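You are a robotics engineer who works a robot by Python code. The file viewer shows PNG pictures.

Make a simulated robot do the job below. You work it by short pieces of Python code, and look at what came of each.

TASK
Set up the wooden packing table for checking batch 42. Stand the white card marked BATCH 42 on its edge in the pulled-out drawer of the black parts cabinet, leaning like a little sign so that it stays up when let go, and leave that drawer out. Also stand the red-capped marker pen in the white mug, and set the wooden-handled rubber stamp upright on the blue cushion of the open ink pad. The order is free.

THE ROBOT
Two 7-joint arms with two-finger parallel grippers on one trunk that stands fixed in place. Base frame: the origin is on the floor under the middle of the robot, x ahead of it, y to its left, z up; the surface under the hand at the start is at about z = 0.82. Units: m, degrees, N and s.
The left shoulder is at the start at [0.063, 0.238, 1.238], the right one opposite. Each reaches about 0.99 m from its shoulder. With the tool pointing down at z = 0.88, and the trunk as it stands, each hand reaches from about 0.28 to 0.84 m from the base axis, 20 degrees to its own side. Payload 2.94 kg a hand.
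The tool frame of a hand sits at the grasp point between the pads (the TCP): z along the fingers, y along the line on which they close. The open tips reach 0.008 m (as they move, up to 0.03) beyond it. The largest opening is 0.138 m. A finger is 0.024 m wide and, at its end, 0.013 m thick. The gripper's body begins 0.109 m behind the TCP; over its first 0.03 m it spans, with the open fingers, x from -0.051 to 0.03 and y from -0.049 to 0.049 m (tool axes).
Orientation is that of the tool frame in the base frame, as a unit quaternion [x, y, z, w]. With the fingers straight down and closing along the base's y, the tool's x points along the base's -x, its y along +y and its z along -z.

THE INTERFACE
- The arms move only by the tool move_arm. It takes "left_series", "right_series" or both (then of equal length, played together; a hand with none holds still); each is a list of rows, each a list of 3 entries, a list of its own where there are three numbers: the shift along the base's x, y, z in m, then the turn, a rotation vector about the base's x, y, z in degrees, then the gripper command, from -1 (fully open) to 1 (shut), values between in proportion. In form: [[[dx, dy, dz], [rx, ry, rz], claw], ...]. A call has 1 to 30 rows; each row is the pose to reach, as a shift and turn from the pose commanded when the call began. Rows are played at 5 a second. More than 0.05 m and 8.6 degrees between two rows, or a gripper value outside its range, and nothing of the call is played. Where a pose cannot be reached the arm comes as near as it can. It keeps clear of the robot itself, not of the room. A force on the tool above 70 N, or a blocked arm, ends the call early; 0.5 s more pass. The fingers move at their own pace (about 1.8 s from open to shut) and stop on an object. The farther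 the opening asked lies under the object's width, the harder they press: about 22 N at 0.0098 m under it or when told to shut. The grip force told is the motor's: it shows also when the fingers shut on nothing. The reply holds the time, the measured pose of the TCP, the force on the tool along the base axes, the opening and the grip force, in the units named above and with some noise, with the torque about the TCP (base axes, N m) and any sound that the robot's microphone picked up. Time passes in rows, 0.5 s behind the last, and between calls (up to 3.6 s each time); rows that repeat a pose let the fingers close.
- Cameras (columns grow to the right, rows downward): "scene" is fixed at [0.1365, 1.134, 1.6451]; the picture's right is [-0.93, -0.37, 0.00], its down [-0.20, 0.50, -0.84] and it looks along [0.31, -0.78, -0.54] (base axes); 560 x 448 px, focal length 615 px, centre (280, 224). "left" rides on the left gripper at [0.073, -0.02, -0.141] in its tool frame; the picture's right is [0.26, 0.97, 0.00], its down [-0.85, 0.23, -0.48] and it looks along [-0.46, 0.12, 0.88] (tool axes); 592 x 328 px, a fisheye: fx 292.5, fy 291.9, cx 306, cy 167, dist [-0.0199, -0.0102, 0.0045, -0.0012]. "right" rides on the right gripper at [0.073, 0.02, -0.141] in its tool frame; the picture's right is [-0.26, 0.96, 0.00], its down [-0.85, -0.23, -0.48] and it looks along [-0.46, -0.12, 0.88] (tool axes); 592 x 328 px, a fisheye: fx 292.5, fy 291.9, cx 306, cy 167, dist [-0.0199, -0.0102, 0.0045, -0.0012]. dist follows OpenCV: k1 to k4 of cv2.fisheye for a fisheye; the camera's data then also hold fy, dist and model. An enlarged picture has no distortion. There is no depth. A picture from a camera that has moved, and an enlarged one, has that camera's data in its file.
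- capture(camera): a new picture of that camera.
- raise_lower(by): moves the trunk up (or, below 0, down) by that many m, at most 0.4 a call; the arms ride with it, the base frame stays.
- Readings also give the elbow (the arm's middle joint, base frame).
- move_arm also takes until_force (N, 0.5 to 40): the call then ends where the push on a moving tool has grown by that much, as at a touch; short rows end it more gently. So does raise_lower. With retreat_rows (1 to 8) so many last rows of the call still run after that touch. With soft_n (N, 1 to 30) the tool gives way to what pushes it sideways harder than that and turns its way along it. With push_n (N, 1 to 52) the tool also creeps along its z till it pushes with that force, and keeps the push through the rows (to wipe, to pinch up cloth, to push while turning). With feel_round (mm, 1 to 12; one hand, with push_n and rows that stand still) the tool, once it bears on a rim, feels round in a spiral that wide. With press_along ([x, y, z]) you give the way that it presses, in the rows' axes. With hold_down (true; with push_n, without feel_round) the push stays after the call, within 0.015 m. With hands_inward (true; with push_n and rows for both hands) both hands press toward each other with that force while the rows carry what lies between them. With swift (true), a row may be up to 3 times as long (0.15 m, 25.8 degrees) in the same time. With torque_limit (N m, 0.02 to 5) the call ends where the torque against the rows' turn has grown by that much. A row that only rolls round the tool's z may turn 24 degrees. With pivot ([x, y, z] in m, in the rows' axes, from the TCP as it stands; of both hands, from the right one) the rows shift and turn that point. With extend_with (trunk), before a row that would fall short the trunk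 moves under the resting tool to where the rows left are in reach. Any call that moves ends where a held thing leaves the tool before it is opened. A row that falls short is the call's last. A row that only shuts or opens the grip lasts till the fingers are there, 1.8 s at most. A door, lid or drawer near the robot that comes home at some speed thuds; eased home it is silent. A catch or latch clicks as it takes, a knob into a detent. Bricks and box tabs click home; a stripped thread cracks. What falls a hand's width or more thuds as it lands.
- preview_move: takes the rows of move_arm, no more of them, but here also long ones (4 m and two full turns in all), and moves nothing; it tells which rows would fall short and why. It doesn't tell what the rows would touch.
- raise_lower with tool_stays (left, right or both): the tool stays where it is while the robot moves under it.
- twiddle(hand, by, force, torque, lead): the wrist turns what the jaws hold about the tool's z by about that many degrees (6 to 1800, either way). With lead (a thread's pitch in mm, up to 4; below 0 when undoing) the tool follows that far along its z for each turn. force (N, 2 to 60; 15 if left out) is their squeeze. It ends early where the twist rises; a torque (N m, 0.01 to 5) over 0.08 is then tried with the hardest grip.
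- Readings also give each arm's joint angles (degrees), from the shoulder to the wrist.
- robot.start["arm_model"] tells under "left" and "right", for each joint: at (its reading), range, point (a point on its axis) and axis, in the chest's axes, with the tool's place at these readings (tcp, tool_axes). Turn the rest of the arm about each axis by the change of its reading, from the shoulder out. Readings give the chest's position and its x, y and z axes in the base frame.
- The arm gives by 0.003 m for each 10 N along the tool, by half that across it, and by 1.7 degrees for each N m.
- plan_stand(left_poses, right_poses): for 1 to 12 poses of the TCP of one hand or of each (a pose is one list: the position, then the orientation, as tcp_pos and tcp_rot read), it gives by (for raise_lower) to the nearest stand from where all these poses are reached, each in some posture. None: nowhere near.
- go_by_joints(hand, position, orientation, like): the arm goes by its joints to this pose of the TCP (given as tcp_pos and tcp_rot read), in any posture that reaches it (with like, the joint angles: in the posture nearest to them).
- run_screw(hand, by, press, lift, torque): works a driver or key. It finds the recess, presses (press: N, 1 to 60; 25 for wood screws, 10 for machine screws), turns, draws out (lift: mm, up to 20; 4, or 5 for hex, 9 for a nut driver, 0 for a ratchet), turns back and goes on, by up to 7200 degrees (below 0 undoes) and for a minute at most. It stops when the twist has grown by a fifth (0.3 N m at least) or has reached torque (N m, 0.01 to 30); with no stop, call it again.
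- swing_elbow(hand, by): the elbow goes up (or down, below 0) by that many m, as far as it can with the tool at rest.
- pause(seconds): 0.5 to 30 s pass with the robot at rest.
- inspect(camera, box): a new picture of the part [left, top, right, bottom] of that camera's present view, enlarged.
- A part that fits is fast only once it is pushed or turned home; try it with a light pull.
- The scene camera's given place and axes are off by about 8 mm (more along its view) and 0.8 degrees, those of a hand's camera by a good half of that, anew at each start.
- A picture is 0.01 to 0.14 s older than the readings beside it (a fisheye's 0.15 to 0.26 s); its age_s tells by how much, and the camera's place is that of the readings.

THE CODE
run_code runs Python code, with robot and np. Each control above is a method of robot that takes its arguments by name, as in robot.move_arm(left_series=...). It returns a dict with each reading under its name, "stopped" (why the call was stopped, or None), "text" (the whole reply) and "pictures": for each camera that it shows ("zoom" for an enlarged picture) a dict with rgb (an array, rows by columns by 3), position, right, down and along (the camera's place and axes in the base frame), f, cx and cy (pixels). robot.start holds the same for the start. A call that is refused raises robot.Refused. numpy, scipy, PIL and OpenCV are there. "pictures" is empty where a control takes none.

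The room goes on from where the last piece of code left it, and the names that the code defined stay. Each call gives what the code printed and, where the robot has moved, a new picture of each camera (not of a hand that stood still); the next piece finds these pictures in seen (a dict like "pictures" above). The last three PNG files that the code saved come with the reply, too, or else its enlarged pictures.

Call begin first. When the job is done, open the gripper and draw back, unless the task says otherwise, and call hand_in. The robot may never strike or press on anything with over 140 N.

Request:
begin()

```text
The code runs in /workdir/runs/start0.
time: 0.0
left_tcp_pos: [0.5264, 0.4706, 1.2357]
left_tcp_rot: [-0.001, 1.0, 0.0, 0.0]
left_wrist_force: [0.3, -0.7, 0.6]
left_wrist_torque: [-0.01, 0.04, 0.01]
left_grip_width: 0.1381
left_grasp_force: 0.0
left_joint angles: [136.2, 12.9, 111.6, 94.3, 51.9, 90.6, 105.2]
left_elbow: [0.3454, 0.1629, 1.4697]
right_tcp_pos: [0.5073, -0.0611, 1.2073]
right_tcp_rot: [0.0, 1.0, 0.0, -0.001]
right_wrist_force: [0.3, 0.4, 0.1]
right_wrist_torque: [0.0, 0.0, -0.02]
right_grip_width: 0.1382
right_grasp_force: 0.0
right_joint angles: [105.2, 48.3, -63.5, 85.8, -72.4, 107.3, -115.5]
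right_elbow: [0.3969, -0.3731, 1.3531]
trunk travel left (down, up): [-0.375, 0.359]
chest position: [0.0246, -0.0, 1.2047]
chest axes: [[0.9975, -0.0002, -0.0702], [0.0002, 1.0, -0.0001], [0.0702, 0.0001, 0.9975]]
at 0 s; pictures: scene, right, left
```

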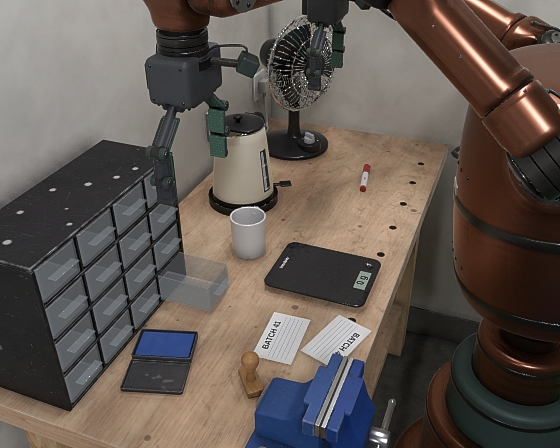

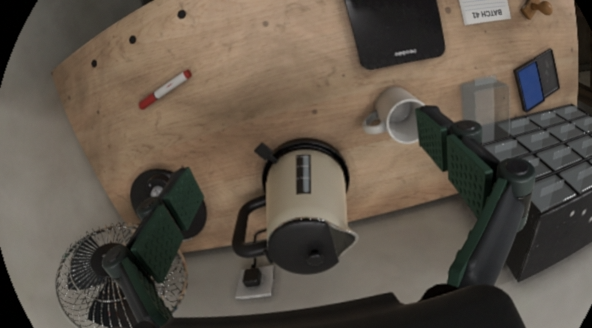

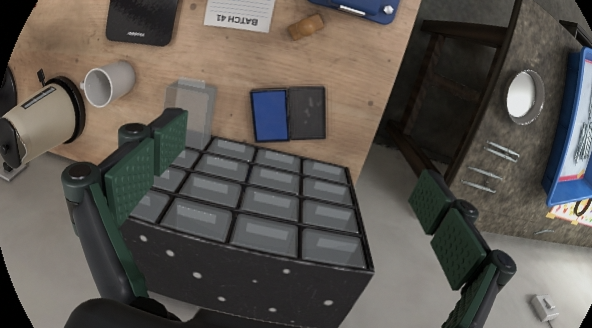

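```python
import json
print({k:(v if k not in('pictures',) else None) for k,v in robot.start.items()})
for c,p in robot.start['pictures'].items():
    print(c,{k:(v if k!='rgb' else v.shape) for k,v in p.items()})
r=robot.inspect(camera='scene',box=[220,290,400,434])
print(r['text'])
r=robot.inspect(camera='scene',box=[110,230,290,400])
r=robot.inspect(camera='scene',box=[210,140,410,300])
```

```text
{'stopped': None, 'text': 'time: 0.0\nleft_tcp_pos: [0.5264, 0.4706, 1.2357]\nleft_tcp_rot: [-0.001, 1.0, 0.0, 0.0]\nleft_wrist_force: [0.3, -0.7, 0.6]\nleft_wrist_torque: [-0.01, 0.04, 0.01]\nleft_grip_width: 0.1381\nleft_grasp_force: 0.0\nleft_joint angles: [136.2, 12.9, 111.6, 94.3, 51.9, 90.6, 105.2]\nleft_elbow: [0.3454, 0.1629, 1.4697]\nright_tcp_pos: [0.5073, -0.0611, 1.2073]\nright_tcp_rot: [0.0, 1.0, 0.0, -0.001]\nright_wrist_force: [0.3, 0.4, 0.1]\nright_wrist_torque: [0.0, 0.0, -0.02]\nright_grip_width: 0.1382\nright_grasp_force: 0.0\nright_joint angles: [105.2, 48.3, -63.5, 85.8, -72.4, 107.3, -115.5]\nright_elbow: [0.3969, -0.3731, 1.3531]\ntrunk travel left (down, up): [-0.375, 0.359]\nchest position: [0.0246, -0.0, 1.2047]\nchest axes: [[0.9975, -0.0002, -0.0702], [0.0002, 1.0, -0.0001], [0.0702, 0.0001, 0.9975]]', 'time': 0.0, 'left_tcp_pos': [0.5264, 0.4706, 1.2357], 'left_tcp_rot': [-0.001, 1.0, 0.0, 0.0], 'left_wrist_force': [0.3, -0.7, 0.6], 'left_wrist_torque': [-0.01, 0.04, 0.01], 'left_grip_width': 0.1381, 'left_grasp_force': 0.0, 'left_joint angles': [136.2, 12.9, 111.6, 94.3, 51.9, 90.6, 105.2], 'left_elbow': [0.3454, 0.1629, 1.4697], 'right_tcp_pos': [0.5073, -0.0611, 1.2073], 'right_tcp_rot': [0.0, 1.0, 0.0, -0.001], 'right_wrist_force': [0.3, 0.4, 0.1], 'right_wrist_torque': [0.0, 0.0, -0.02], 'right_grip_width': 0.1382, 'right_grasp_force': 0.0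, 'right_joint angles': [105.2, 48.3, -63.5, 85.8, -72.4, 107.3, -115.5], 'right_elbow': [0.3969, -0.3731, 1.3531], 'trunk travel left (down, up)': [-0.375, 0.359], 'chest position': [0.0246, -0.0, 1.2047], 'chest axes': [[0.9975, -0.0002, -0.0702], [0.0002, 1.0, -0.0001], [0.0702, 0.0001, 0.9975]], 'pictures': None, 'arm_model': {'left': {'at': [136.2, 12.9, 111.56, 94.29, 51.87, 90.59, 105.18], 'range': [[-66.0, 170.0], [-23.0, 147.0], [-147.0, 147.0], [2.0, 144.0], [-164.0, 164.0], [-115.0, 115.0], [-172.0, 172.0]], 'point': [[0.0196, 0.1749, 0.0001], [0.0347, 0.2377, 0.036], [0.1122, 0.2058, 0.1108], [0.3029, 0.1612, 0.2878], [0.3543, 0.2612, 0.3123], [0.4787, 0.4708, 0.3237], [0.4826, 0.4708, 0.2688]], 'axis': [[0.0001, -0.9553, -0.2956], [-0.722, -0.2046, 0.6609], [-0.6899, 0.2843, -0.6657], [-0.6525, 0.1539, 0.742], [-0.2609, -0.9649, -0.0293], [-0.9625, 0.2624, -0.0688], [-0.0713, -0.0003, 0.9975]], 'slides': [False, False, False, False, False, False, False], 'tcp': [0.497, 0.4709, 0.0673], 'tool_axes': [[-0.9975, 0.0006, -0.0713], [0.0005, 1.0, 0.0004], [0.0713, 0.0003, -0.9975]]}, 'right': {'at': [105.16, 48.3, -63.54, 85.82, -72.45, 107.29, -115.49], 'range': [[-66.0, 170.0], [-23.0, 147.0], [-147.0, 147.0], [2.0, 144.0], [-164.0, 164.0], [-115.0, 115.0], [-172.0, 172.0]], 'point': [[0.0196, -0.175, 0.0001], [0.0406, -0.2408, 0.0264], [0.1334, -0.2888, 0.0676], [0.3604, -0.3725, 0.1733], [0.4288, -0.2928, 0.2202], [0.4613, -0.0621, 0.2927], [0.4651, -0.0621, 0.2379]], 'axis': [[-0.0001, -0.9554, 0.2955], [0.2619, -0.2852, -0.922], [0.8263, -0.4274, 0.3669], [-0.4566, -0.127, 0.8806], [0.3891, 0.8616, 0.326], [-0.9005, 0.4304, -0.0625], [0.0697, 0.001, -0.9976]], 'slides': [False, False, False, False, False, False, False], 'tcp': [0.4792, -0.0619, 0.0364], 'tool_axes':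 [[-0.9976, 0.0, -0.0697], [-0.0001, 1.0, 0.001], [0.0697, 0.001, -0.9976]]}}}
scene {'position': array([0.1365, 1.134 , 1.6451]), 'right': array([-0.9277, -0.3733,  0.    ]), 'down': array([-0.2016,  0.5011, -0.8416]), 'along': array([ 0.3142, -0.7807, -0.5402]), 'f': 615.4, 'cx': 280.0, 'cy': 224.0, 'age_s': 0.087, 'rgb': (448, 560, 3)}
right {'position': array([ 0.4341, -0.0415,  1.3486]), 'right': array([2.614e-01, 9.652e-01, 1.000e-04]), 'down': array([ 0.8501, -0.2303,  0.4738]), 'along': array([ 0.4573, -0.1238, -0.8806]), 'f': 292.5, 'cx': 306.0, 'cy': 167.0, 'fy': 291.9, 'dist': array([-0.0199, -0.0102,  0.0045, -0.0012]), 'model': 'fisheye', 'age_s': 0.226, 'rgb': (328, 592, 3)}
left {'position': array([0.4526, 0.4506, 1.3777]), 'right': array([-2.617e-01,  9.652e-01, -2.000e-04]), 'down': array([0.8486, 0.2301, 0.4764]), 'along': array([ 0.4599,  0.1244, -0.8792]), 'f': 292.5, 'cx': 306.0, 'cy': 167.0, 'fy': 291.9, 'dist': array([-0.0199, -0.0102,  0.0045, -0.0012]), 'model': 'fisheye', 'age_s': 0.176, 'rgb': (328, 592, 3)}
3.11 times; it has an f, cx and cy of its own
at 0 s; pictures: 002_zoom.png, 003_zoom.png, 004_zoom.png
```

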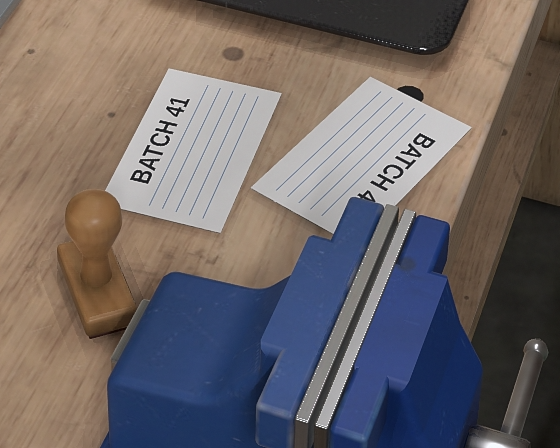

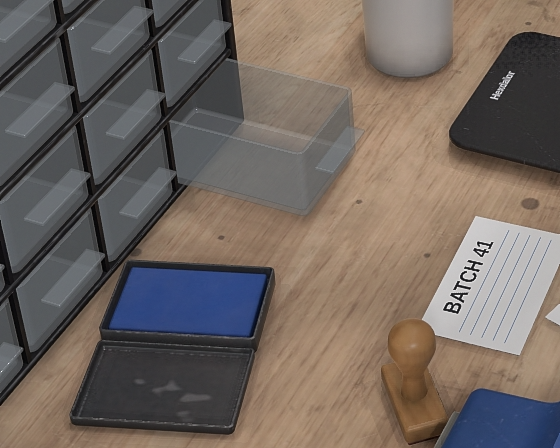

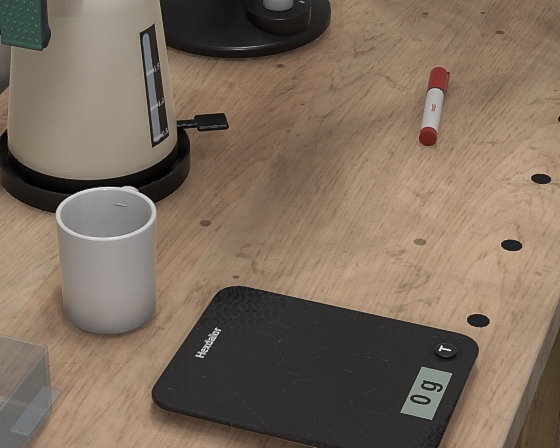

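```python
import cv2
from scipy.spatial.transform import Rotation as R
from PIL import Image, ImageDraw
np.set_printoptions(precision=4,suppress=True,linewidth=150)
def ray(p,u,v):
    if p.get('model')=='fisheye':
        K=np.array([[p['f'],0,p['cx']],[0,p['fy'],p['cy']],[0,0,1.]])
        x,y=cv2.fisheye.undistortPoints(np.array([[[u,v]]],float),K,np.array(p['dist'],float))[0,0]
    else:
        x=(u-p['cx'])/p['f']; y=(v-p['cy'])/p.get('fy',p['f'])
    d=np.array(p['along'])+x*np.array(p['right'])+y*np.array(p['down'])
    return np.array(p['position'],float),d/np.linalg.norm(d)
def onz(p,u,v,z=0.82):
    o,d=ray(p,u,v); return o+d*(z-o[2])/d[2]
def proj(p,X):
    X=np.array(X,float)-np.array(p['position'])
    c=np.array([X@p['right'],X@p['down'],X@p['along']])
    if p.get('model')=='fisheye':
        r=np.hypot(c[0],c[1]); th=np.arctan2(r,c[2]); k=p['dist']
        td=th*(1+k[0]*th**2+k[1]*th**4+k[2]*th**6+k[3]*th**8)
        return np.array([p['cx']+p['f']*td*c[0]/max(r,1e-9),p['cy']+p['fy']*td*c[1]/max(r,1e-9)])
    return np.array([p['cx']+p['f']*c[0]/c[2],p['cy']+p.get('fy',p['f'])*c[1]/c[2]])
def tri(*obs):
    A=np.zeros((3,3));b=np.zeros(3);rs=[]
    for p,u,v in obs:
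        o,d=ray(p,u,v);M=np.eye(3)-np.outer(d,d);A+=M;b+=M@o;rs.append((o,d))
    X=np.linalg.solve(A,b)
    return X,[round(float(np.linalg.norm(np.cross(X-o,d))),4) for o,d in rs]
P0=robot.start['pictures']
S=P0['scene'];L=P0['left'];Rr=P0['right']
print('marker',onz(S,367,165,.828),onz(S,363,191,.828),onz(Rr,141,105,.828),onz(Rr,190,73,.828))
print('mug rim',tri((S,248,216),(Rr,404,122),(L,95,88)))
print('pad',tri((S,165,344),(L,269,115),(Rr,529,85)))
print('stamp top',tri((S,250,358),(Rr,517,8)))
print('card41',[onz(S,*q) for q in[(274,312),(310,320),(291,364),(254,351)]])
print('card41 L',[onz(L,*q) for q in[(204,25),(269,32)]])
print('card42',[onz(S,*q) for q in[(339,315),(371,331),(301,350)]])
print('edge',[onz(S,*q) for q in[(447,146),(375,331),(416,236)]])
ZS={}
for i,b in enumerate([[180,0,420,150],[140,60,340,170],[40,30,160,130]]):
    ZS[i]=robot.inspect(camera='left',box=b)['pictures']['zoom']
```

```text
marker [ 0.4964 -0.4335  0.828 ] [ 0.4664 -0.282   0.828 ] [ 0.4752 -0.4049  0.828 ] [ 0.4541 -0.2721  0.828 ]
mug rim (array([0.6313, 0.0751, 0.9144]), [0.0083, 0.0097, 0.0026])
pad (array([0.6437, 0.4272, 0.8305]), [0.0096, 0.0014, 0.011])
stamp top (array([0.4719, 0.4042, 0.8372]), [0.0162, 0.0162])
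card41 [array([0.5043, 0.2529, 0.82  ]), array([0.4284, 0.2484, 0.82  ]), array([0.4204, 0.3746, 0.82  ]), array([0.4969, 0.3694, 0.82  ])]
card41 L [array([0.4962, 0.2597, 0.82  ]), array([0.4864, 0.3884, 0.82  ])]
card42 [array([0.3791, 0.2124, 0.82  ]), array([0.3071, 0.2341, 0.82  ]), array([0.4159, 0.334 , 0.82  ])]
edge [array([ 0.304 , -0.6655,  0.82  ]), array([0.2999, 0.2312, 0.82  ]), array([ 0.2925, -0.1311,  0.82  ])]
at 0 s; pictures: 005_zoom.png, 006_zoom.png, 007_zoom.png
```

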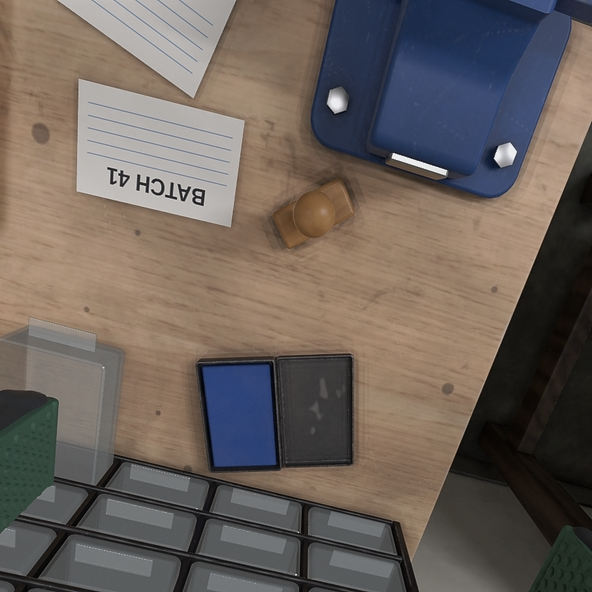

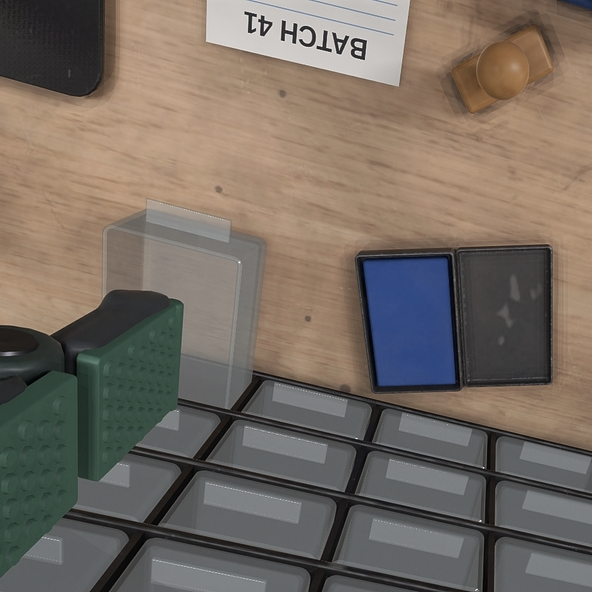

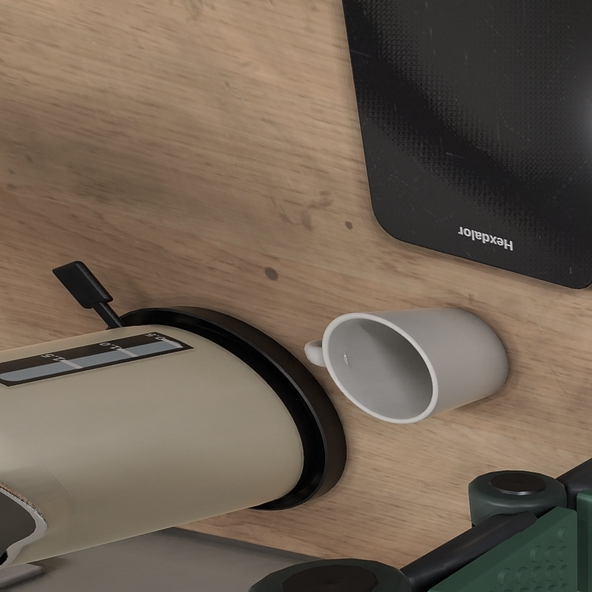

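```python
ST={'last':robot.start}
GR={'left':-1.0,'right':-1.0}
CMD={h:[np.array(robot.start[h+'_tcp_pos']),R.from_quat(robot.start[h+'_tcp_rot'])] for h in('left','right')}
DOWN=R.from_quat([0,1,0,0])
def gw(w): return float(np.clip(1-2*w/0.138,-1,1))
def pose(h):
    r=ST['last']; return np.array(r[h+'_tcp_pos']),R.from_quat(r[h+'_tcp_rot'])
def show(r,h):
    print('t',r['time'],h,'pos',r[h+'_tcp_pos'],'rot',r[h+'_tcp_rot'],'F',r[h+'_wrist_force'],'T',r[h+'_wrist_torque'],'w',r[h+'_grip_width'],'gf',r[h+'_grasp_force'],'\n   J',r[h+'_joint angles'],'elb',r[h+'_elbow'],'stop',r['stopped'])
    ex=[l for l in r['text'].split('\n') if not any(l.startswith(k) for k in('time','left_','right_','trunk travel','chest'))]
    if ex: print('   ',ex)
def mkrows(h,pos=None,rot=None,grip=None,step=0.035,astep=7.0,hold=0,n=None):
    p0,r0=CMD[h]
    p1=p0 if pos is None else np.array(pos,float); r1=r0 if rot is None else rot
    dp=p1-p0; dr=(r1*r0.inv()).as_rotvec(degrees=True)
    if n is None: n=int(max(1,np.ceil(np.linalg.norm(dp)/step),np.ceil(np.linalg.norm(dr)/astep)))
    g=GR[h] if grip is None else grip
    rows=[[list(map(float,dp*(i+1)/n)),list(map(float,dr*(i+1)/n)),float(g)] for i in range(n)]
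    rows+= [rows[-1]]*hold
    return rows,p1,r1,g
def sync(h):
    CMD[h]=list(pose(h))
def mv(h,pos=None,rot=None,grip=None,d=None,step=0.035,astep=7.0,hold=0,n=None,quiet=False,**kw):
    if d is not None: pos=CMD[h][0]+np.array(d,float)
    rows,p1,r1,g=mkrows(h,pos,rot,grip,step,astep,hold,n)
    if len(rows)>30:
        p0,r0=CMD[h]
        pm=(p0+p1)/2; rm=R.from_rotvec((r1*r0.inv()).as_rotvec()/2)*r0
        r=mv(h,pm,rm,grip,None,step,astep,0,None,True,**kw)
        if r['stopped']: show(r,h); return r
        return mv(h,p1,r1,grip,None,step,astep,hold,None,quiet,**kw)
    r=robot.move_arm(**{h+'_series':rows},**kw)
    ST['last']=r; GR[h]=g
    pm,rm=pose(h)
    if r['stopped'] or 'push_n' in kw or 'soft_n' in kw or np.linalg.norm(pm-p1)>0.006: sync(h)
    else: CMD[h]=[p1,r1]
    if not quiet: show(r,h)
    return r
def pv(h,pos,rot,**k):
    rows,_,_,_=mkrows(h,pos,rot,**k)
    if len(rows)>30: rows,_,_,_=mkrows(h,pos,rot,n=30)
    r=robot.preview_move(**{h+'_series':rows}); print(r['text']); return r
def rz(a): return R.from_euler('z',a,degrees=True)
def ry(a): return R.from_euler('y',a,degrees=True)
def rx(a): return R.from_euler('x',a,degrees=True)
def zoom(c,box): return robot.inspect(camera=c,box=[int(b) for b in box])['pictures']['zoom']
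def cap(c): return robot.capture(camera=c)['pictures'][c]
pv('left',[0.42,0.32,1.10],ry(15)*DOWN)
r=mv('left',[0.42,0.32,1.10],ry(15)*DOWN)
```

```text
every row is in reach
t 2.0 left pos [0.4216, 0.319, 1.1018] rot [0.001, 0.991, 0.001, -0.13] F [0.9, 0.5, -0.5] T [0.03, -0.02, 0.02] w 0.1381 gf 0.1 
   J [137.8, -13.0, 122.5, 123.3, 50.5, 86.4, 105.5] elb [0.3146, 0.0089, 1.399] stop None
    ["left joints allow a turn about the tool's z of: [300.0, -80.0]"]
at 2 s; pictures: scene, left
```

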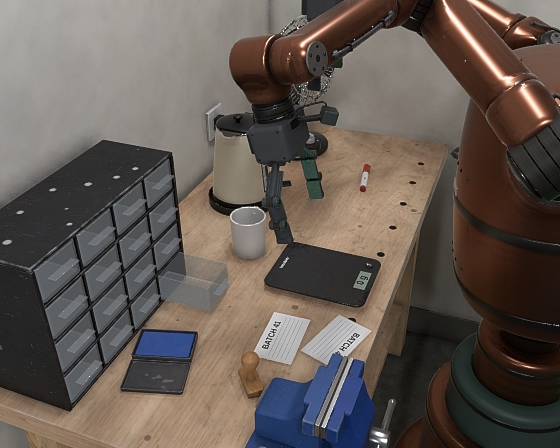

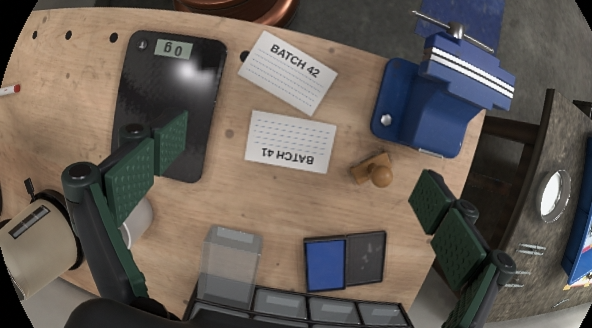

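```python
L1=seen['left']
Z1=zoom('left',[215,5,365,135])
Z2=zoom('left',[290,135,430,300])
Z3=zoom('left',[170,205,300,325])
```

```text
at 2 s; pictures: 011_zoom.png, 012_zoom.png, 013_zoom.png
```

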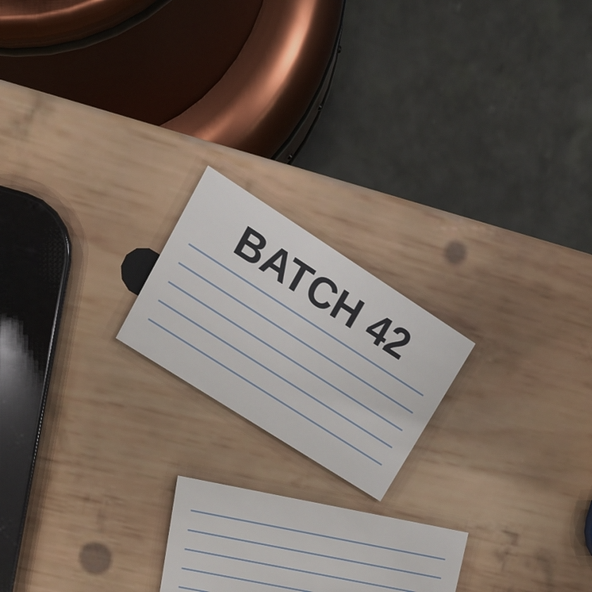

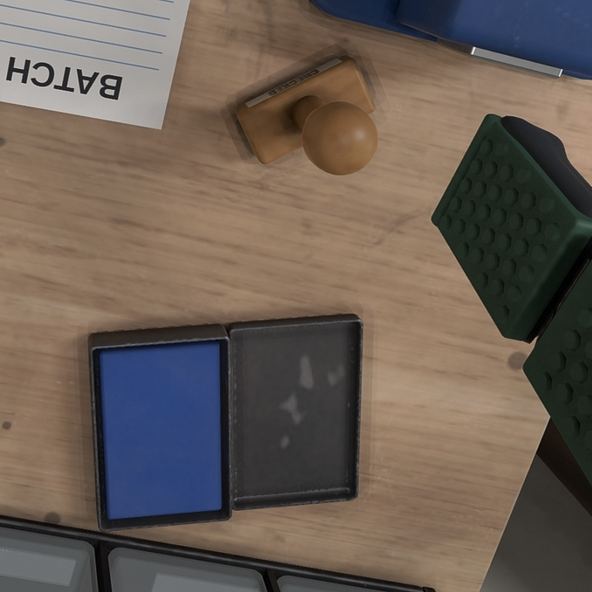

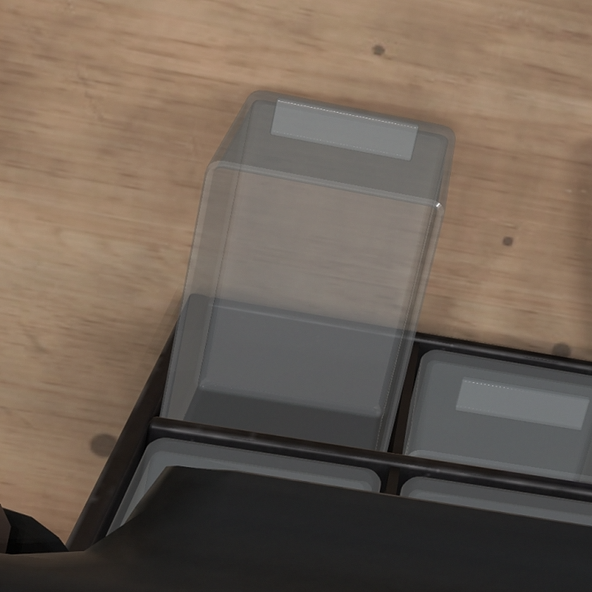

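```python
C=[onz(Z1,*q) for q in[(208,166),(476,343),(381,500),(116,338)]]
print('card42',np.array(C),[np.linalg.norm(C[i]-C[(i+1)%4]) for i in range(4)])
print('edge',[onz(Z1,*q) for q in[(0,81),(290,163),(591,253)]])
print('c41 corner',tri((Z1,177,476),(ZS[0],79,79)),tri((Z1,468,533),(ZS[0],244,120)),tri((Z2,162,128),(ZS[0],231,227)))
print('c42 corner',tri((Z1,381,500),(ZS[0],193,97)))
print('knot',tri((Z3,378,50),(ZS[1],218,189)),tri((Z3,507,241),(ZS[1],308,318)))
print('knob',tri((Z2,340,138),(ZS[1],503,69)))
print('stamp base',[onz(Z2,*q,0.84) for q in[(238,112),(352,58),(376,110),(263,164)]])
print('pad',[tri((Z2,*a),(ZS[1],*b)) for a,b in[((99,348),(364,260)),((220,340),(448,255)),((222,511),(455,384)),((108,519),(378,387))]])
print('drawer top front',tri((Z3,208,165),(ZS[1],105,229)),tri((Z3,442,205),(ZS[1],241,261)))
print('drawer bottom front',tri((Z3,455,131),(ZS[1],266,241)))
print('cab',tri((Z3,420,338),(ZS[1],256,372)))
```

```text
card42 [[0.2966 0.2422 0.82  ]
 [0.3335 0.3656 0.82  ]
 [0.4069 0.3433 0.82  ]
 [0.3702 0.2199 0.82  ]] [np.float64(0.12874726917080315), np.float64(0.07673451393817812), np.float64(0.1287395316191841), np.float64(0.07691474707679365)]
edge [array([0.2885, 0.1586, 0.82  ]), array([0.2868, 0.2735, 0.82  ]), array([0.2866, 0.4025, 0.82  ])]
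c41 corner (array([0.4189, 0.2557, 0.8207]), [0.0002, 0.0002]) (array([0.4115, 0.3836, 0.8237]), [0.0004, 0.0004]) (array([0.4876, 0.3886, 0.8218]), [0.0008, 0.0008])
c42 corner (array([0.4072, 0.3427, 0.8241]), [0.0006, 0.0006])
knot (array([0.587 , 0.2756, 0.8217]), [0.0006, 0.0006]) (array([0.6665, 0.3514, 0.8207]), [0.0005, 0.0005])
knob (array([0.4589, 0.4531, 0.8835]), [0.0002, 0.0002])
stamp base [array([0.4664, 0.4186, 0.84  ]), array([0.4281, 0.4643, 0.84  ]), array([0.4496, 0.484 , 0.84  ]), array([0.4885, 0.4381, 0.84  ])]
pad [(array([0.6077, 0.3869, 0.8286]), [0.0008, 0.0008]), (array([0.5868, 0.4462, 0.8336]), [0.0004, 0.0004]), (array([0.6839, 0.4752, 0.8359]), [0.0009, 0.0009]), (array([0.7037, 0.4164, 0.8328]), [0.0012, 0.0012])]
drawer top front (array([0.6155, 0.2276, 0.8881]), [0.0004, 0.0004]) (array([0.6126, 0.3154, 0.8895]), [0.0005, 0.0005])
drawer bottom front (array([0.612 , 0.3158, 0.8319]), [0.0007, 0.0007])
cab (array([0.7141, 0.3218, 0.8363]), [0.002, 0.002])
at 2 s; pictures: none, as the robot has not moved
```

```python
AM=robot.start['arm_model']
def chest():
    r=ST['last']; return np.array(r['chest position']),np.array(r['chest axes']).T
def fk(h,q,ch=None):
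    m=AM[h]; Rm=np.eye(3); t=np.zeros(3); pts=[]
    for i in range(7):
        a=np.array(m['axis'][i]);a/=np.linalg.norm(a); p=np.array(m['point'][i])
        pts.append(Rm@p+t)
        Ri=R.from_rotvec(a*np.radians(q[i]-m['at'][i])).as_matrix()
        t=Rm@(p-Ri@p)+t; Rm=Rm@Ri
    cp,cR=ch or chest()
    tcp=cR@(Rm@np.array(m['tcp'])+t)+cp
    Rt=cR@Rm@np.array(m['tool_axes']).T
    return tcp,R.from_matrix(Rt),np.array([cR@p+cp for p in pts])
t,rr,pts=fk('left',ST['last']['left_joint angles']);print(t,rr.as_quat(),pts)
from scipy.optimize import least_squares
def ik(h,pos,rot,q0,ch=None,w=0.0005):
    rg=np.array(AM[h]['range']);q0=np.clip(np.array(q0,float),rg[:,0]+3,rg[:,1]-3)
    def f(q):
        t,r,_=fk(h,q,ch)
        return np.r_[(t-pos)*10,(r*rot.inv()).as_rotvec()*2,(q-q0)*w*0.1]
    s=least_squares(f,q0,bounds=(rg[:,0]+2,rg[:,1]-2))
    return s.x,np.linalg.norm(s.fun[:6])
def iks(h,pos,rot,N=25,ch=None):
    rg=np.array(AM[h]['range']);out=[];rs=np.random.RandomState(0)
    for i in range(N):
        q,e=ik(h,np.array(pos),rot,rs.uniform(rg[:,0],rg[:,1]),ch)
        if e<0.01 and all(np.abs(q-o).max()>15 for o in out): out.append(q)
    for q in sorted(out,key=lambda q:q[2]): print(np.round(q),'elbow',fk(h,q,ch)[2][3])
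    return out
def frame(z,y):
    z=np.array(z,float);z/=np.linalg.norm(z);y=np.array(y,float);y-=z*(y@z);y/=np.linalg.norm(y)
    return R.from_matrix(np.c_[np.cross(y,z),y,z])
def P7(p,r): return [float(x) for x in list(p)+list(r.as_quat())]
a=np.radians(50)
for s in(1,-1):
    rp=frame([1,0,0],[0,0,s]); rq=frame([0,np.sin(a),-np.cos(a)],[-s,0,0])
    print('s',s,'pick'); iks('left',[0.26,0.28,0.823],rp)
    print(robot.plan_stand(left_poses=[P7([0.26,0.28,0.823],rp),P7([0.21,0.28,0.823],rp)])['text'])
    print('place'); iks('left',[0.68,0.245,0.945],rq)
    print(robot.plan_stand(left_poses=[P7([0.68,0.245,0.945],rq),P7([0.66,0.245,1.02],rq)])['text'])
print('cab top L',tri((S,33,270),(L,374,270)),'bot L',tri((S,71,410),(L,349,167)))
```

```text
[0.4202 0.3203 1.1028] [ 0.0011  0.9915  0.0004 -0.1299] [[0.0449 0.1764 1.202 ]
 [0.062  0.2391 1.2372]
 [0.1308 0.1639 1.2845]
 [0.313  0.0108 1.3987]
 [0.3682 0.1118 1.3977]
 [0.4865 0.3201 1.3512]
 [0.4723 0.3201 1.298 ]]
s 1 pick
[  3.  64. -96. 115. -93. -97.  38.] elbow [0.0458 0.5715 1.007 ]
[-10.  63. -79. 116. -98. -86.  39.] elbow [-0.0162  0.5698  1.0135]
[ -21.   63.  -69.  137.   80.   77. -160.] elbow [-0.0675  0.5654  1.0289]
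[ -39.   50.  -39.  116. -116.  -58.   48.] elbow [-0.1683  0.5078  1.0226]
[ -58.   20.  -25.  132.   34.   28. -125.] elbow [-0.2894  0.318   1.0233]
[-60.   5. -18. 125.  -3.  27. -92.] elbow [-0.2894  0.2229  1.0122]
[-61.  -8.  -9. 119. -32.  35. -65.] elbow [-0.2661  0.1449  1.0017]
[-60.   8.   2. 129. 162. -26. 121.] elbow [-0.2932  0.2523  1.0169]
[-59. -21.   2. 116. -51.  45. -49.] elbow [-0.2265  0.0795  0.9924]
[-61. -21.  13. 135. 116. -44. 159.] elbow [-0.2358  0.0815  1.0021]
by: 0.0
place
[ 112.   17. -145.   51.  -65.   85.  -52.] elbow [0.4307 0.1889 1.3078]
[  90.   30.  -95.   75.   72. -113.  151.] elbow [0.44   0.2958 1.2091]
[  89.   28.  -83.   52. -123.  113.  -54.] elbow [0.4414 0.2833 1.2052]
[  61.  -11.    8.   51.  -58. -113.   91.] elbow [0.3545 0.1194 1.0092]
[  63.  -21.   32.   75.   94.  104. -115.] elbow [0.3344 0.0728 1.0161]
[  66.  -21.   34.   50.  -82. -102.   88.] elbow [0.3424 0.0688 1.0312]
by: -0.2
s -1 pick
[   5.   63.  -98.  115.  -92.  -98. -142.] elbow [0.0535 0.5708 1.0061]
[  -8.   64.  -82.  116.  -97.  -88. -141.] elbow [-0.0055  0.571   1.0126]
[-20.  63. -70. 137.  80.  78.  20.] elbow [-0.0638  0.5665  1.0287]
[-37.  55. -51. 137.  74.  62.  23.] elbow [-0.1536  0.5253  1.0329]
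[ -33.   55.  -48.  116. -110.  -65. -135.] elbow [-0.1328  0.5312  1.0215]
[ -46.   42.  -28.  117. -126.  -48. -124.] elbow [-0.2148  0.4643  1.0231]
[-60.   8. -20. 126.   4.  27.  81.] elbow [-0.2918  0.241   1.0146]
[ -54.   30.  -14.  119. -146.  -36. -107.] elbow [-0.2629  0.3909  1.0217]
[-61.  -5. -11. 120. -26.  32. 109.] elbow [-0.2738  0.1636  1.0043]
[-61. -21.  13. 135. 116. -44. -21.] elbow [-0.2358  0.0815  1.0021]
by: 0.0
place
[ 108.   21. -132.   50.  -78.   91.  130.] elbow [0.4368 0.2165 1.2924]
[  90.   30.  -95.   75.   73. -113.  -29.] elbow [0.44   0.2959 1.2091]
[  89.   28.  -83.   52. -123.  113.  126.] elbow [0.4414 0.2833 1.2053]
[  62.  -15.   17.   51.  -67. -109.  -91.] elbow [0.3494 0.1    1.0152]
[ 59. -13.  18.  74. 106. 113.  67.] elbow [0.3467 0.1197 0.9983]
[  66.  -21.   34.   50.  -82. -102.  -92.] elbow [0.3423 0.0688 1.0311]
[115. -21. 137.  67.  24.  64.  90.] elbow [0.3569 0.0035 1.2521]
by: -0.2
cab top L (array([0.7191, 0.618 , 1.1194]), [0.0018, 0.0018]) bot L (array([0.7176, 0.6182, 0.8291]), [0.0021, 0.0021])
at 2 s; pictures: scene
```

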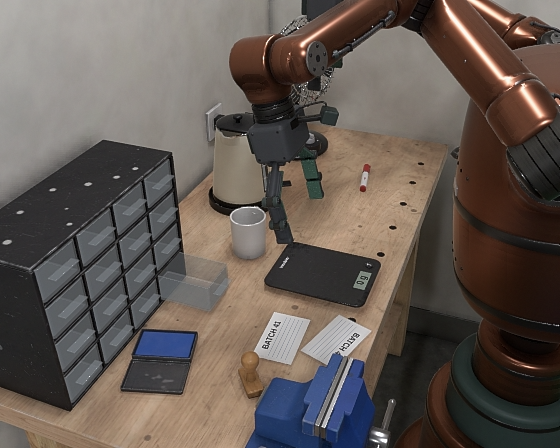

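```python
Zv=zoom('left',[360,0,530,170])
Zs=zoom('scene',[225,320,405,448])
Zc=zoom('scene',[120,90,340,320])
```

```text
at 2 s; pictures: 019_zoom.png, 020_zoom.png, 021_zoom.png
```

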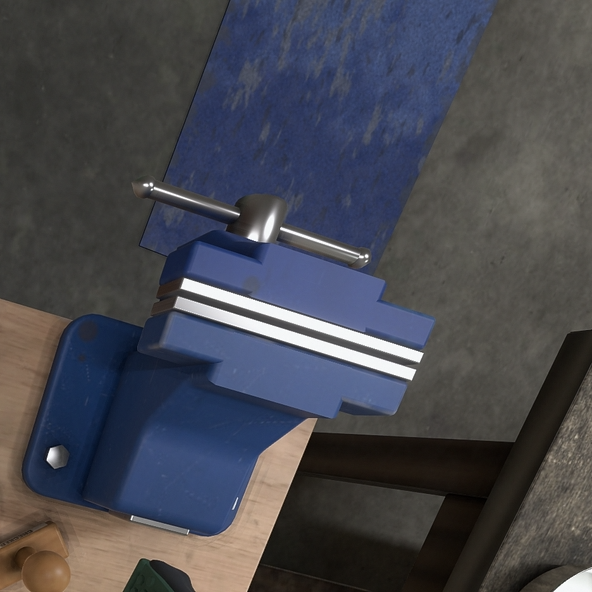

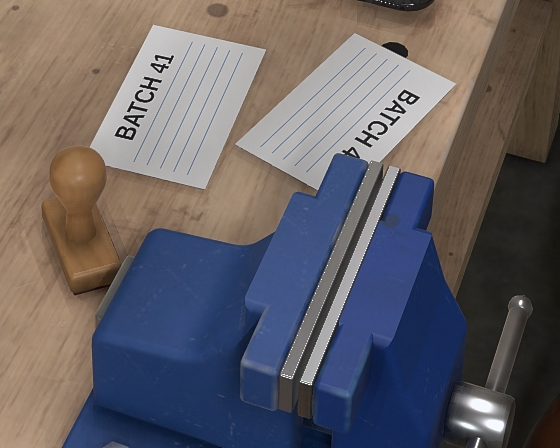

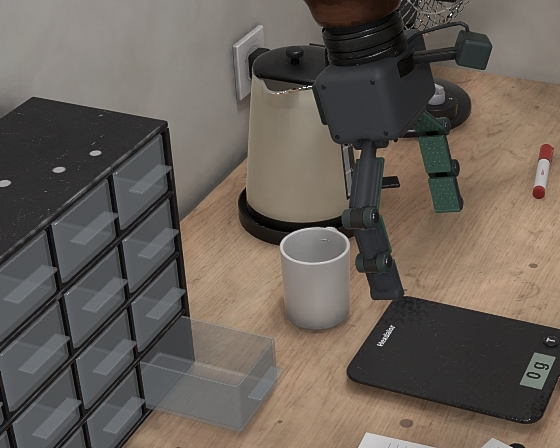

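```python
ZT=0.8215
def calib(obs):
    # obs: (pic,u,v,X)
    def f(x):
        out=[]
        for p,u,v,X in obs:
            o,d=ray(fix(p,x),u,v); out+=list(np.cross(X-o,d)/0.0015)
        return np.r_[out,x[:3]/0.008,x[3:]/np.radians(0.8)]
    s=least_squares(f,np.zeros(6));print(s.x,np.abs(s.fun[:-6]).max()*0.0015);return s.x
def fix(p,x=None):
    x=SX if x is None else x
    q=dict(p);Rm=R.from_rotvec(x[3:]);q['position']=np.array(p['position'])+x[:3]
    for k in('right','down','along'):q[k]=Rm.apply(p[k])
    return q
obs=[(Zs,356,33,onz(Z1,116,338,ZT)),(Zs,455,85,onz(Z1,208,166,ZT)),(Zs,236,144,onz(Z1,381,500,ZT)),(Zs,266,49,onz(Z1,177,476,ZT)),(Zs,205,188,onz(Z1,468,533,ZT)),
(Zs,78,172,np.array([0.4589,0.4531,0.8835])),(S,71,410,np.array([0.7176,0.6182,0.8291])),(S,33,270,np.array([0.7191,0.618,1.1194])),(Zc,274,339,np.array([0.6155,0.2276,0.8881]))]
SX=calib(obs)
Sf=fix(S);Zsf=fix(Zs);Zcf=fix(Zc)
print('jaw',tri((Zsf,395,167),(Zv,183,284)),tri((Zsf,306,383),(Zv,422,358)))
print('handle end',tri((Zsf,519,303),(Zv,143,188)))
print('anvil',tri((Zsf,155,232),(Zv,110,505)))
print('mug',tri((Zcf,314,245),(ZS[2],380,367)), tri((Sf,248,216),(Rr,404,122)))
print('kettle knob',tri((Zcf,294,51),(Rr,314,255)))
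o,d=ray(Zcf,167,122);print('cab top right',o+d*(0.718-o[0])/d[0])
print('marker',onz(Sf,367,165,.829),onz(Sf,363,191,.829))
for q in [(168,166),(172,227),(177,285)]:
    o,d=ray(Zcf,*q);print('handle tip right corner',o+d*(0.245-o[1])/d[1])
```

```text
[-0.0058  0.0046  0.0043  0.005  -0.0031 -0.006 ] 0.0020162949594568214
jaw (array([0.2851, 0.4481, 0.9463]), [0.0005, 0.0005]) (array([0.2848, 0.5905, 0.9456]), [0.0012, 0.0012])
handle end (array([0.2155, 0.4414, 0.8676]), [0.0006, 0.0006])
anvil (array([0.4039, 0.4797, 0.8846]), [0.0004, 0.0004])
mug (array([0.63  , 0.0805, 0.9164]), [0.0012, 0.0012]) (array([0.6276, 0.0756, 0.9108]), [0.0049, 0.0049])
kettle knob (array([ 0.7328, -0.1091,  1.0587]), [0.0071, 0.0071])
cab top right [0.718  0.2242 1.1237]
marker [ 0.4823 -0.4204  0.829 ] [ 0.4536 -0.2704  0.829 ]
handle tip right corner [0.7091 0.245  1.0868]
handle tip right corner [0.7125 0.245  1.0157]
handle tip right corner [0.7145 0.245  0.9439]
at 2 s; pictures: none, as the robot has not moved
```

```python
r=robot.swing_elbow(hand='left',by=0.0) if False else None
pv('left',[0.545,0.335,0.92],DOWN)
mv('left',[0.50,0.335,1.02],DOWN,grip=1.0,hold=6)
Zg=zoom('scene',[190,130,340,290])
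Zh=zoom('left',[200,120,380,300])
```

```text
every row is in reach
t 4.1 left pos [0.4986, 0.336, 1.0191] rot [0.0, 1.0, -0.002, 0.0] F [0.6, 0.2, 0.2] T [-0.01, -0.02, -0.01] w 0.0 gf 16.5 
   J [130.0, -12.0, 130.1, 125.2, 76.3, 74.2, 100.0] elb [0.3433, 0.0252, 1.3632] stop None
    ["left joints allow a turn about the tool's z of: [280.0, -70.0]"]
at 4 s; pictures: scene, left, 024_zoom.png, 025_zoom.png
```

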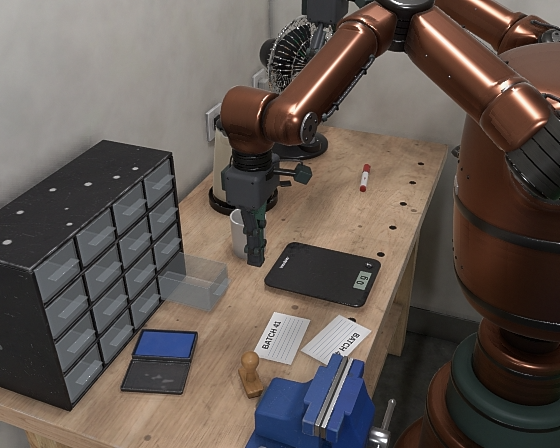

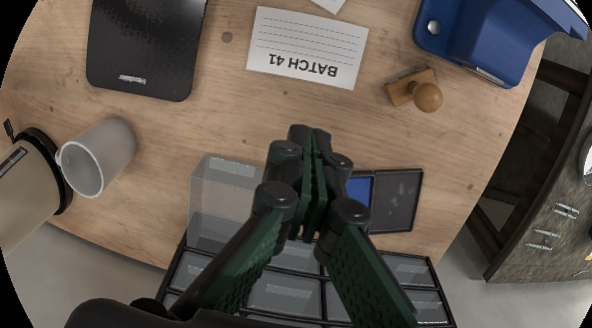

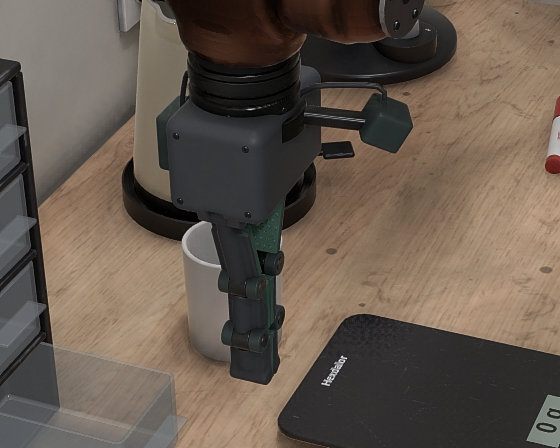

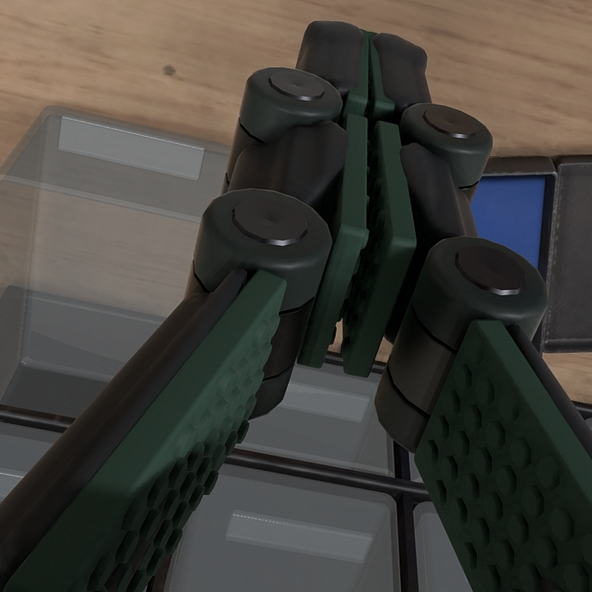

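```python
L2=seen['left']
mv('left',[0.54,0.335,0.875],DOWN)
L3=cap('left')
mv('left',[0.54,0.335,0.82],DOWN,step=0.004,until_force=3)
Zt=zoom('scene',[190,220,310,340])
r=robot.pause(seconds=0.6);ST['last']=r;show(r,'left')
mv('left',[0.54,0.335,0.93],DOWN,grip=gw(0.06),hold=3)
```

```text
t 5.7 left pos [0.5397, 0.335, 0.8766] rot [0.0, 1.0, -0.001, 0.0] F [0.3, 0.1, 0.1] T [-0.02, -0.02, 0.0] w 0.0 gf 16.1 
   J [115.3, -11.9, 138.9, 116.2, 91.9, 65.1, 100.7] elb [0.3869, 0.0485, 1.282] stop None
    ["left joints allow a turn about the tool's z of: [270.0, -70.0]"]
t 8.1 left pos [0.5406, 0.3362, 0.8466] rot [0.001, 1.0, 0.0, 0.001] F [0.8, 0.7, 1.2] T [0.04, 0.02, 0.01] w 0.0 gf 16.5 
   J [113.3, -11.6, 141.1, 115.2, 94.6, 62.7, 99.9] elb [0.3942, 0.0507, 1.2659] stop stopped in row 10 (left hand): the force on the tool changed by as much as was asked; the commanded pose now lies on the row's line, as far along as the tool got
    ["left joints allow a turn about the tool's z of: [270.0, -70.0]", "stopped in row 10 (left hand): the force on the tool changed by as much as was asked; the commanded pose now lies on the row's line, as far along as the tool got"]
t 8.7 left pos [0.5405, 0.3366, 0.8466] rot [0.001, 1.0, -0.001, 0.001] F [-0.1, -0.5, -0.1] T [-0.01, 0.02, 0.02] w 0.0 gf 16.7 
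   J [113.3, -11.5, 141.1, 115.2, 94.6, 62.7, 99.8] elb [0.3894, 0.0516, 1.2677] stop None
t 10.2 left pos [0.537, 0.3341, 0.9304] rot [0.001, 1.0, 0.0, 0.0] F [0.2, 0.0, 0.2] T [-0.01, 0.01, 0.0] w 0.0594 gf 0.2 
   J [121.0, -11.8, 135.7, 118.4, 85.7, 68.9, 102.0] elb [0.3742, 0.0391, 1.3099] stop None
    ["left joints allow a turn about the tool's z of: [270.0, -70.0]"]
at 10 s; pictures: scene, left, 030_zoom.png
```

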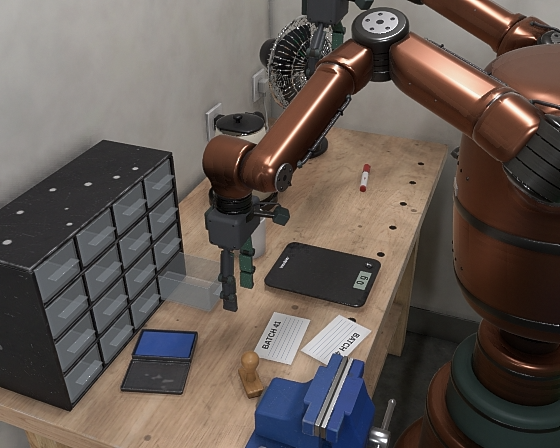

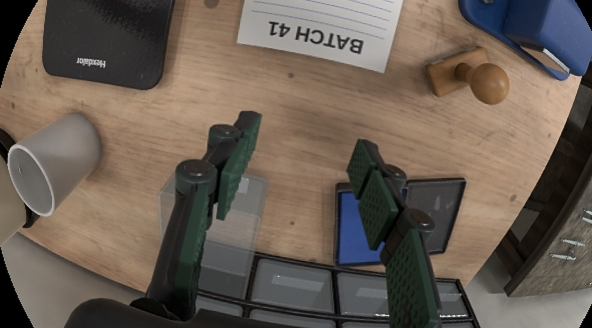

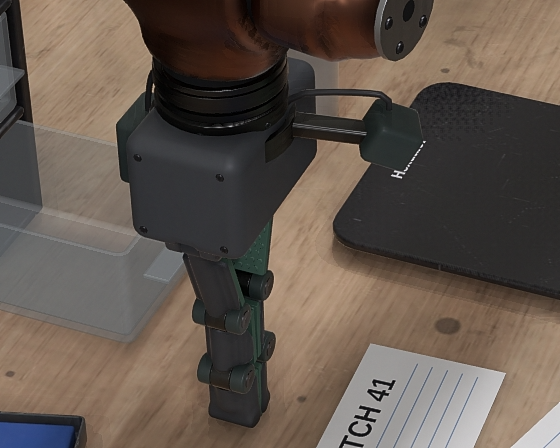

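```python
L4=seen['left']
print(tri((L4,490,83),(Z2,340,138),(L2,428,97),(ZS[1],503,69)))
KN=np.array([0.4589,0.4531,0.8835])
Rs=rz(-42)*ry(-22)*DOWN
tz=Rs.apply([0,0,1])
pv('left',KN-0.075*tz,Rs)
mv('left',[0.50,0.39,0.98],rz(-20)*ry(-11)*DOWN,quiet=True)
mv('left',KN-0.075*tz,Rs,hold=1)
L5=cap('left');print(proj(L5,KN))
Z5=zoom('left',[220,40,400,220])
```

```text
(array([0.4581, 0.4528, 0.8859]), [0.0008, 0.0006, 0.0003, 0.0009])
every row is in reach
t 13.0 left pos [0.4385, 0.4719, 0.9523] rot [0.353, 0.916, -0.07, 0.179] F [0.1, 0.9, 0.3] T [0.03, 0.01, 0.01] w 0.0594 gf 0.0 
   J [113.4, 15.3, 128.5, 130.1, 95.8, 84.6, 18.2] elb [0.4274, 0.2133, 1.3368] stop None
    ["left joints allow a turn about the tool's z of: [190.0, -150.0]"]
[307.4297 118.7501]
at 13 s; pictures: scene, left, 038_zoom.png
```

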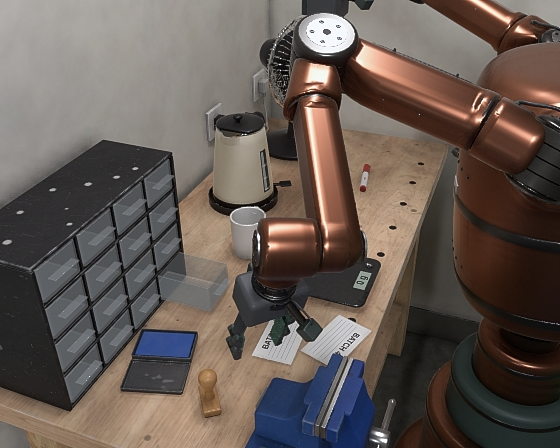

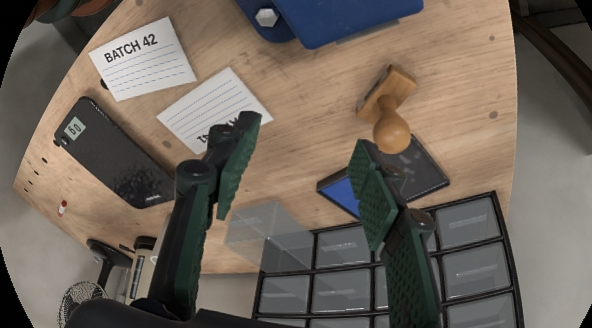

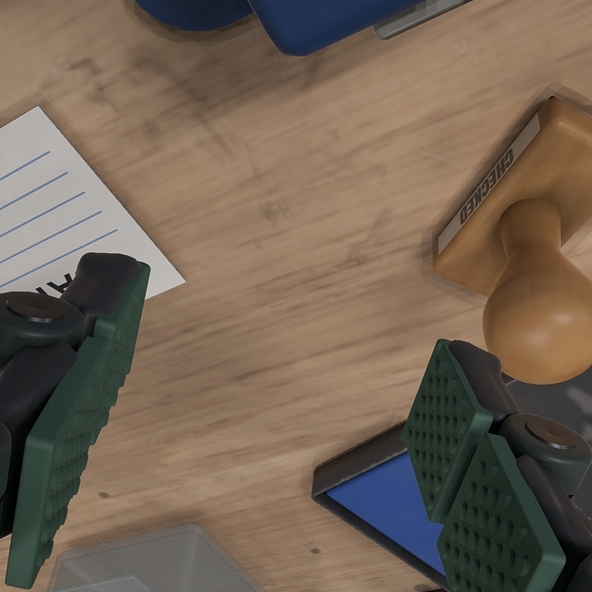

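```python
r=robot.pause(seconds=1.5);ST['last']=r
L6=cap('left');S6=cap('scene')
Z6=zoom('left',[330,45,450,165])
Z6s=zoom('scene',[160,345,260,425])
d=np.abs(S6['rgb'].astype(int)-S['rgb'].astype(int)).max(2)
Image.fromarray(np.clip(d*3,0,255).astype(np.uint8)).save('diff.png')
Image.fromarray(Z6['rgb']).save('z6.png');Image.fromarray(Z6s['rgb']).save('z6s.png')
print(tri((fix(S6),208,378),(L6,392,134)))
```

```text
(array([0.5147, 0.5063, 0.8678]), [0.0013, 0.0013])
at 15 s; pictures: scene, diff.png, z6.png, z6s.png
```

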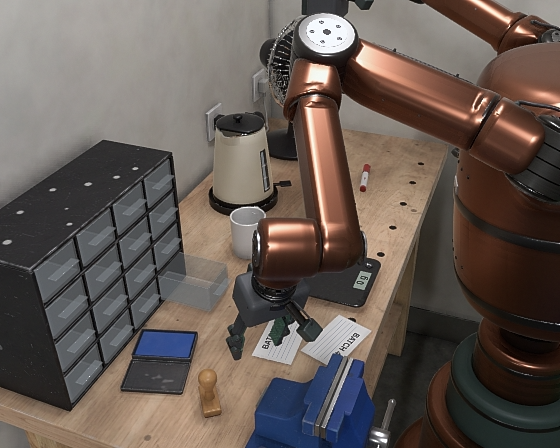

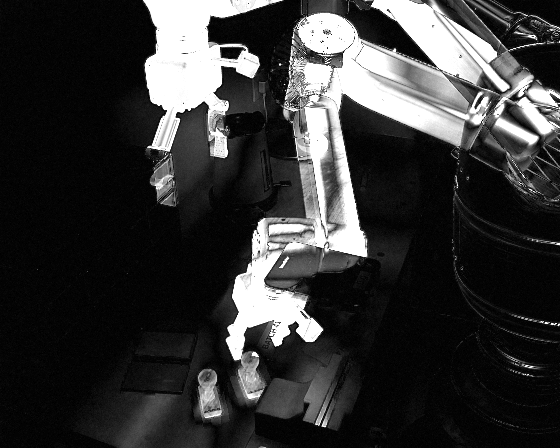

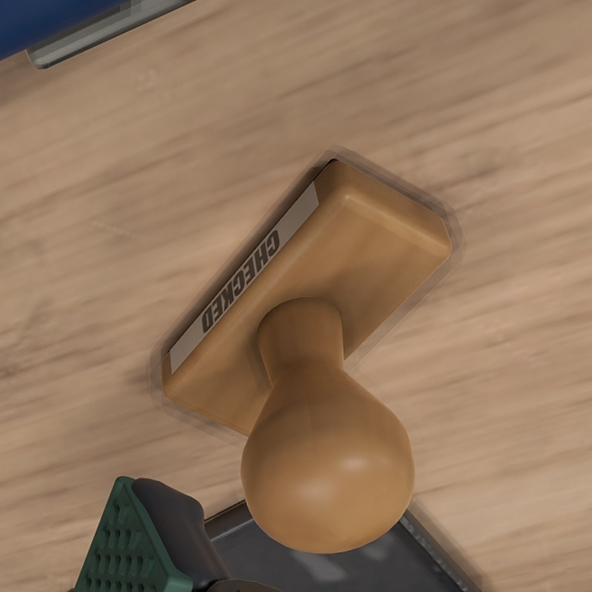

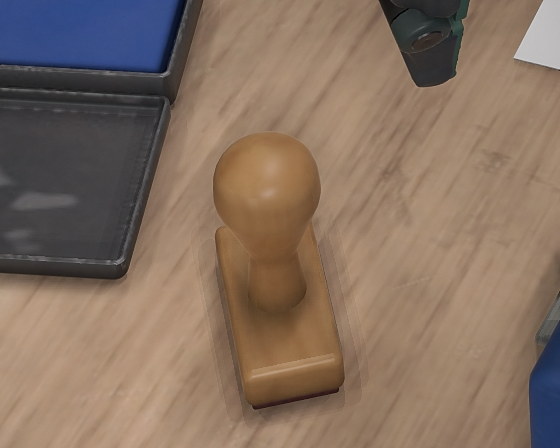

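```python
k1=onz(Z6,327,470,0.885);k2=onz(fix(Z6s),267,185,0.885);print(k1,k2,tri((Z6,327,470),(fix(Z6s),267,185)))
b=[onz(Z6,*q,0.84) for q in[(343,190),(451,249),(166,396)]];print(b)
ax=b[0]-b[2];print(np.degrees(np.arctan2(ax[1],ax[0])),np.linalg.norm(ax))
print('radius',87/Z6['f']*np.linalg.norm(k1-Z6['position']))
KN=k1.copy()
Rs=rz(-45)*ry(-22)*DOWN
tz=Rs.apply([0,0,1])
mv('left',KN-0.075*tz,Rs,hold=1)
L7=cap('left');print(proj(L7,KN))
Z7=zoom('left',[240,40,380,180]);print(proj(Z7,KN))
```

```text
[0.5055 0.5194 0.885 ] [0.5078 0.5193 0.885 ] (array([0.5078, 0.519 , 0.8837]), [0.0007, 0.0007])
[array([0.4771, 0.5346, 0.84  ]), array([0.4988, 0.5509, 0.84  ]), array([0.5132, 0.4872, 0.84  ])]
127.28095641937063 0.05958396200308088
radius 0.017750239325665107
t 15.8 left pos [0.4845, 0.5365, 0.9562] rot [0.378, 0.906, -0.072, 0.176] F [0.9, 0.1, 0.2] T [0.02, 0.01, -0.03] w 0.0594 gf 0.1 
   J [108.7, 22.6, 125.9, 113.4, 92.1, 86.0, 23.6] elb [0.4302, 0.2686, 1.3207] stop None
    ["left joints allow a turn about the tool's z of: [190.0, -140.0]"]
[311.4604 117.7126]
[299.2448 347.8419]
at 16 s; pictures: scene, left, 048_zoom.png
```

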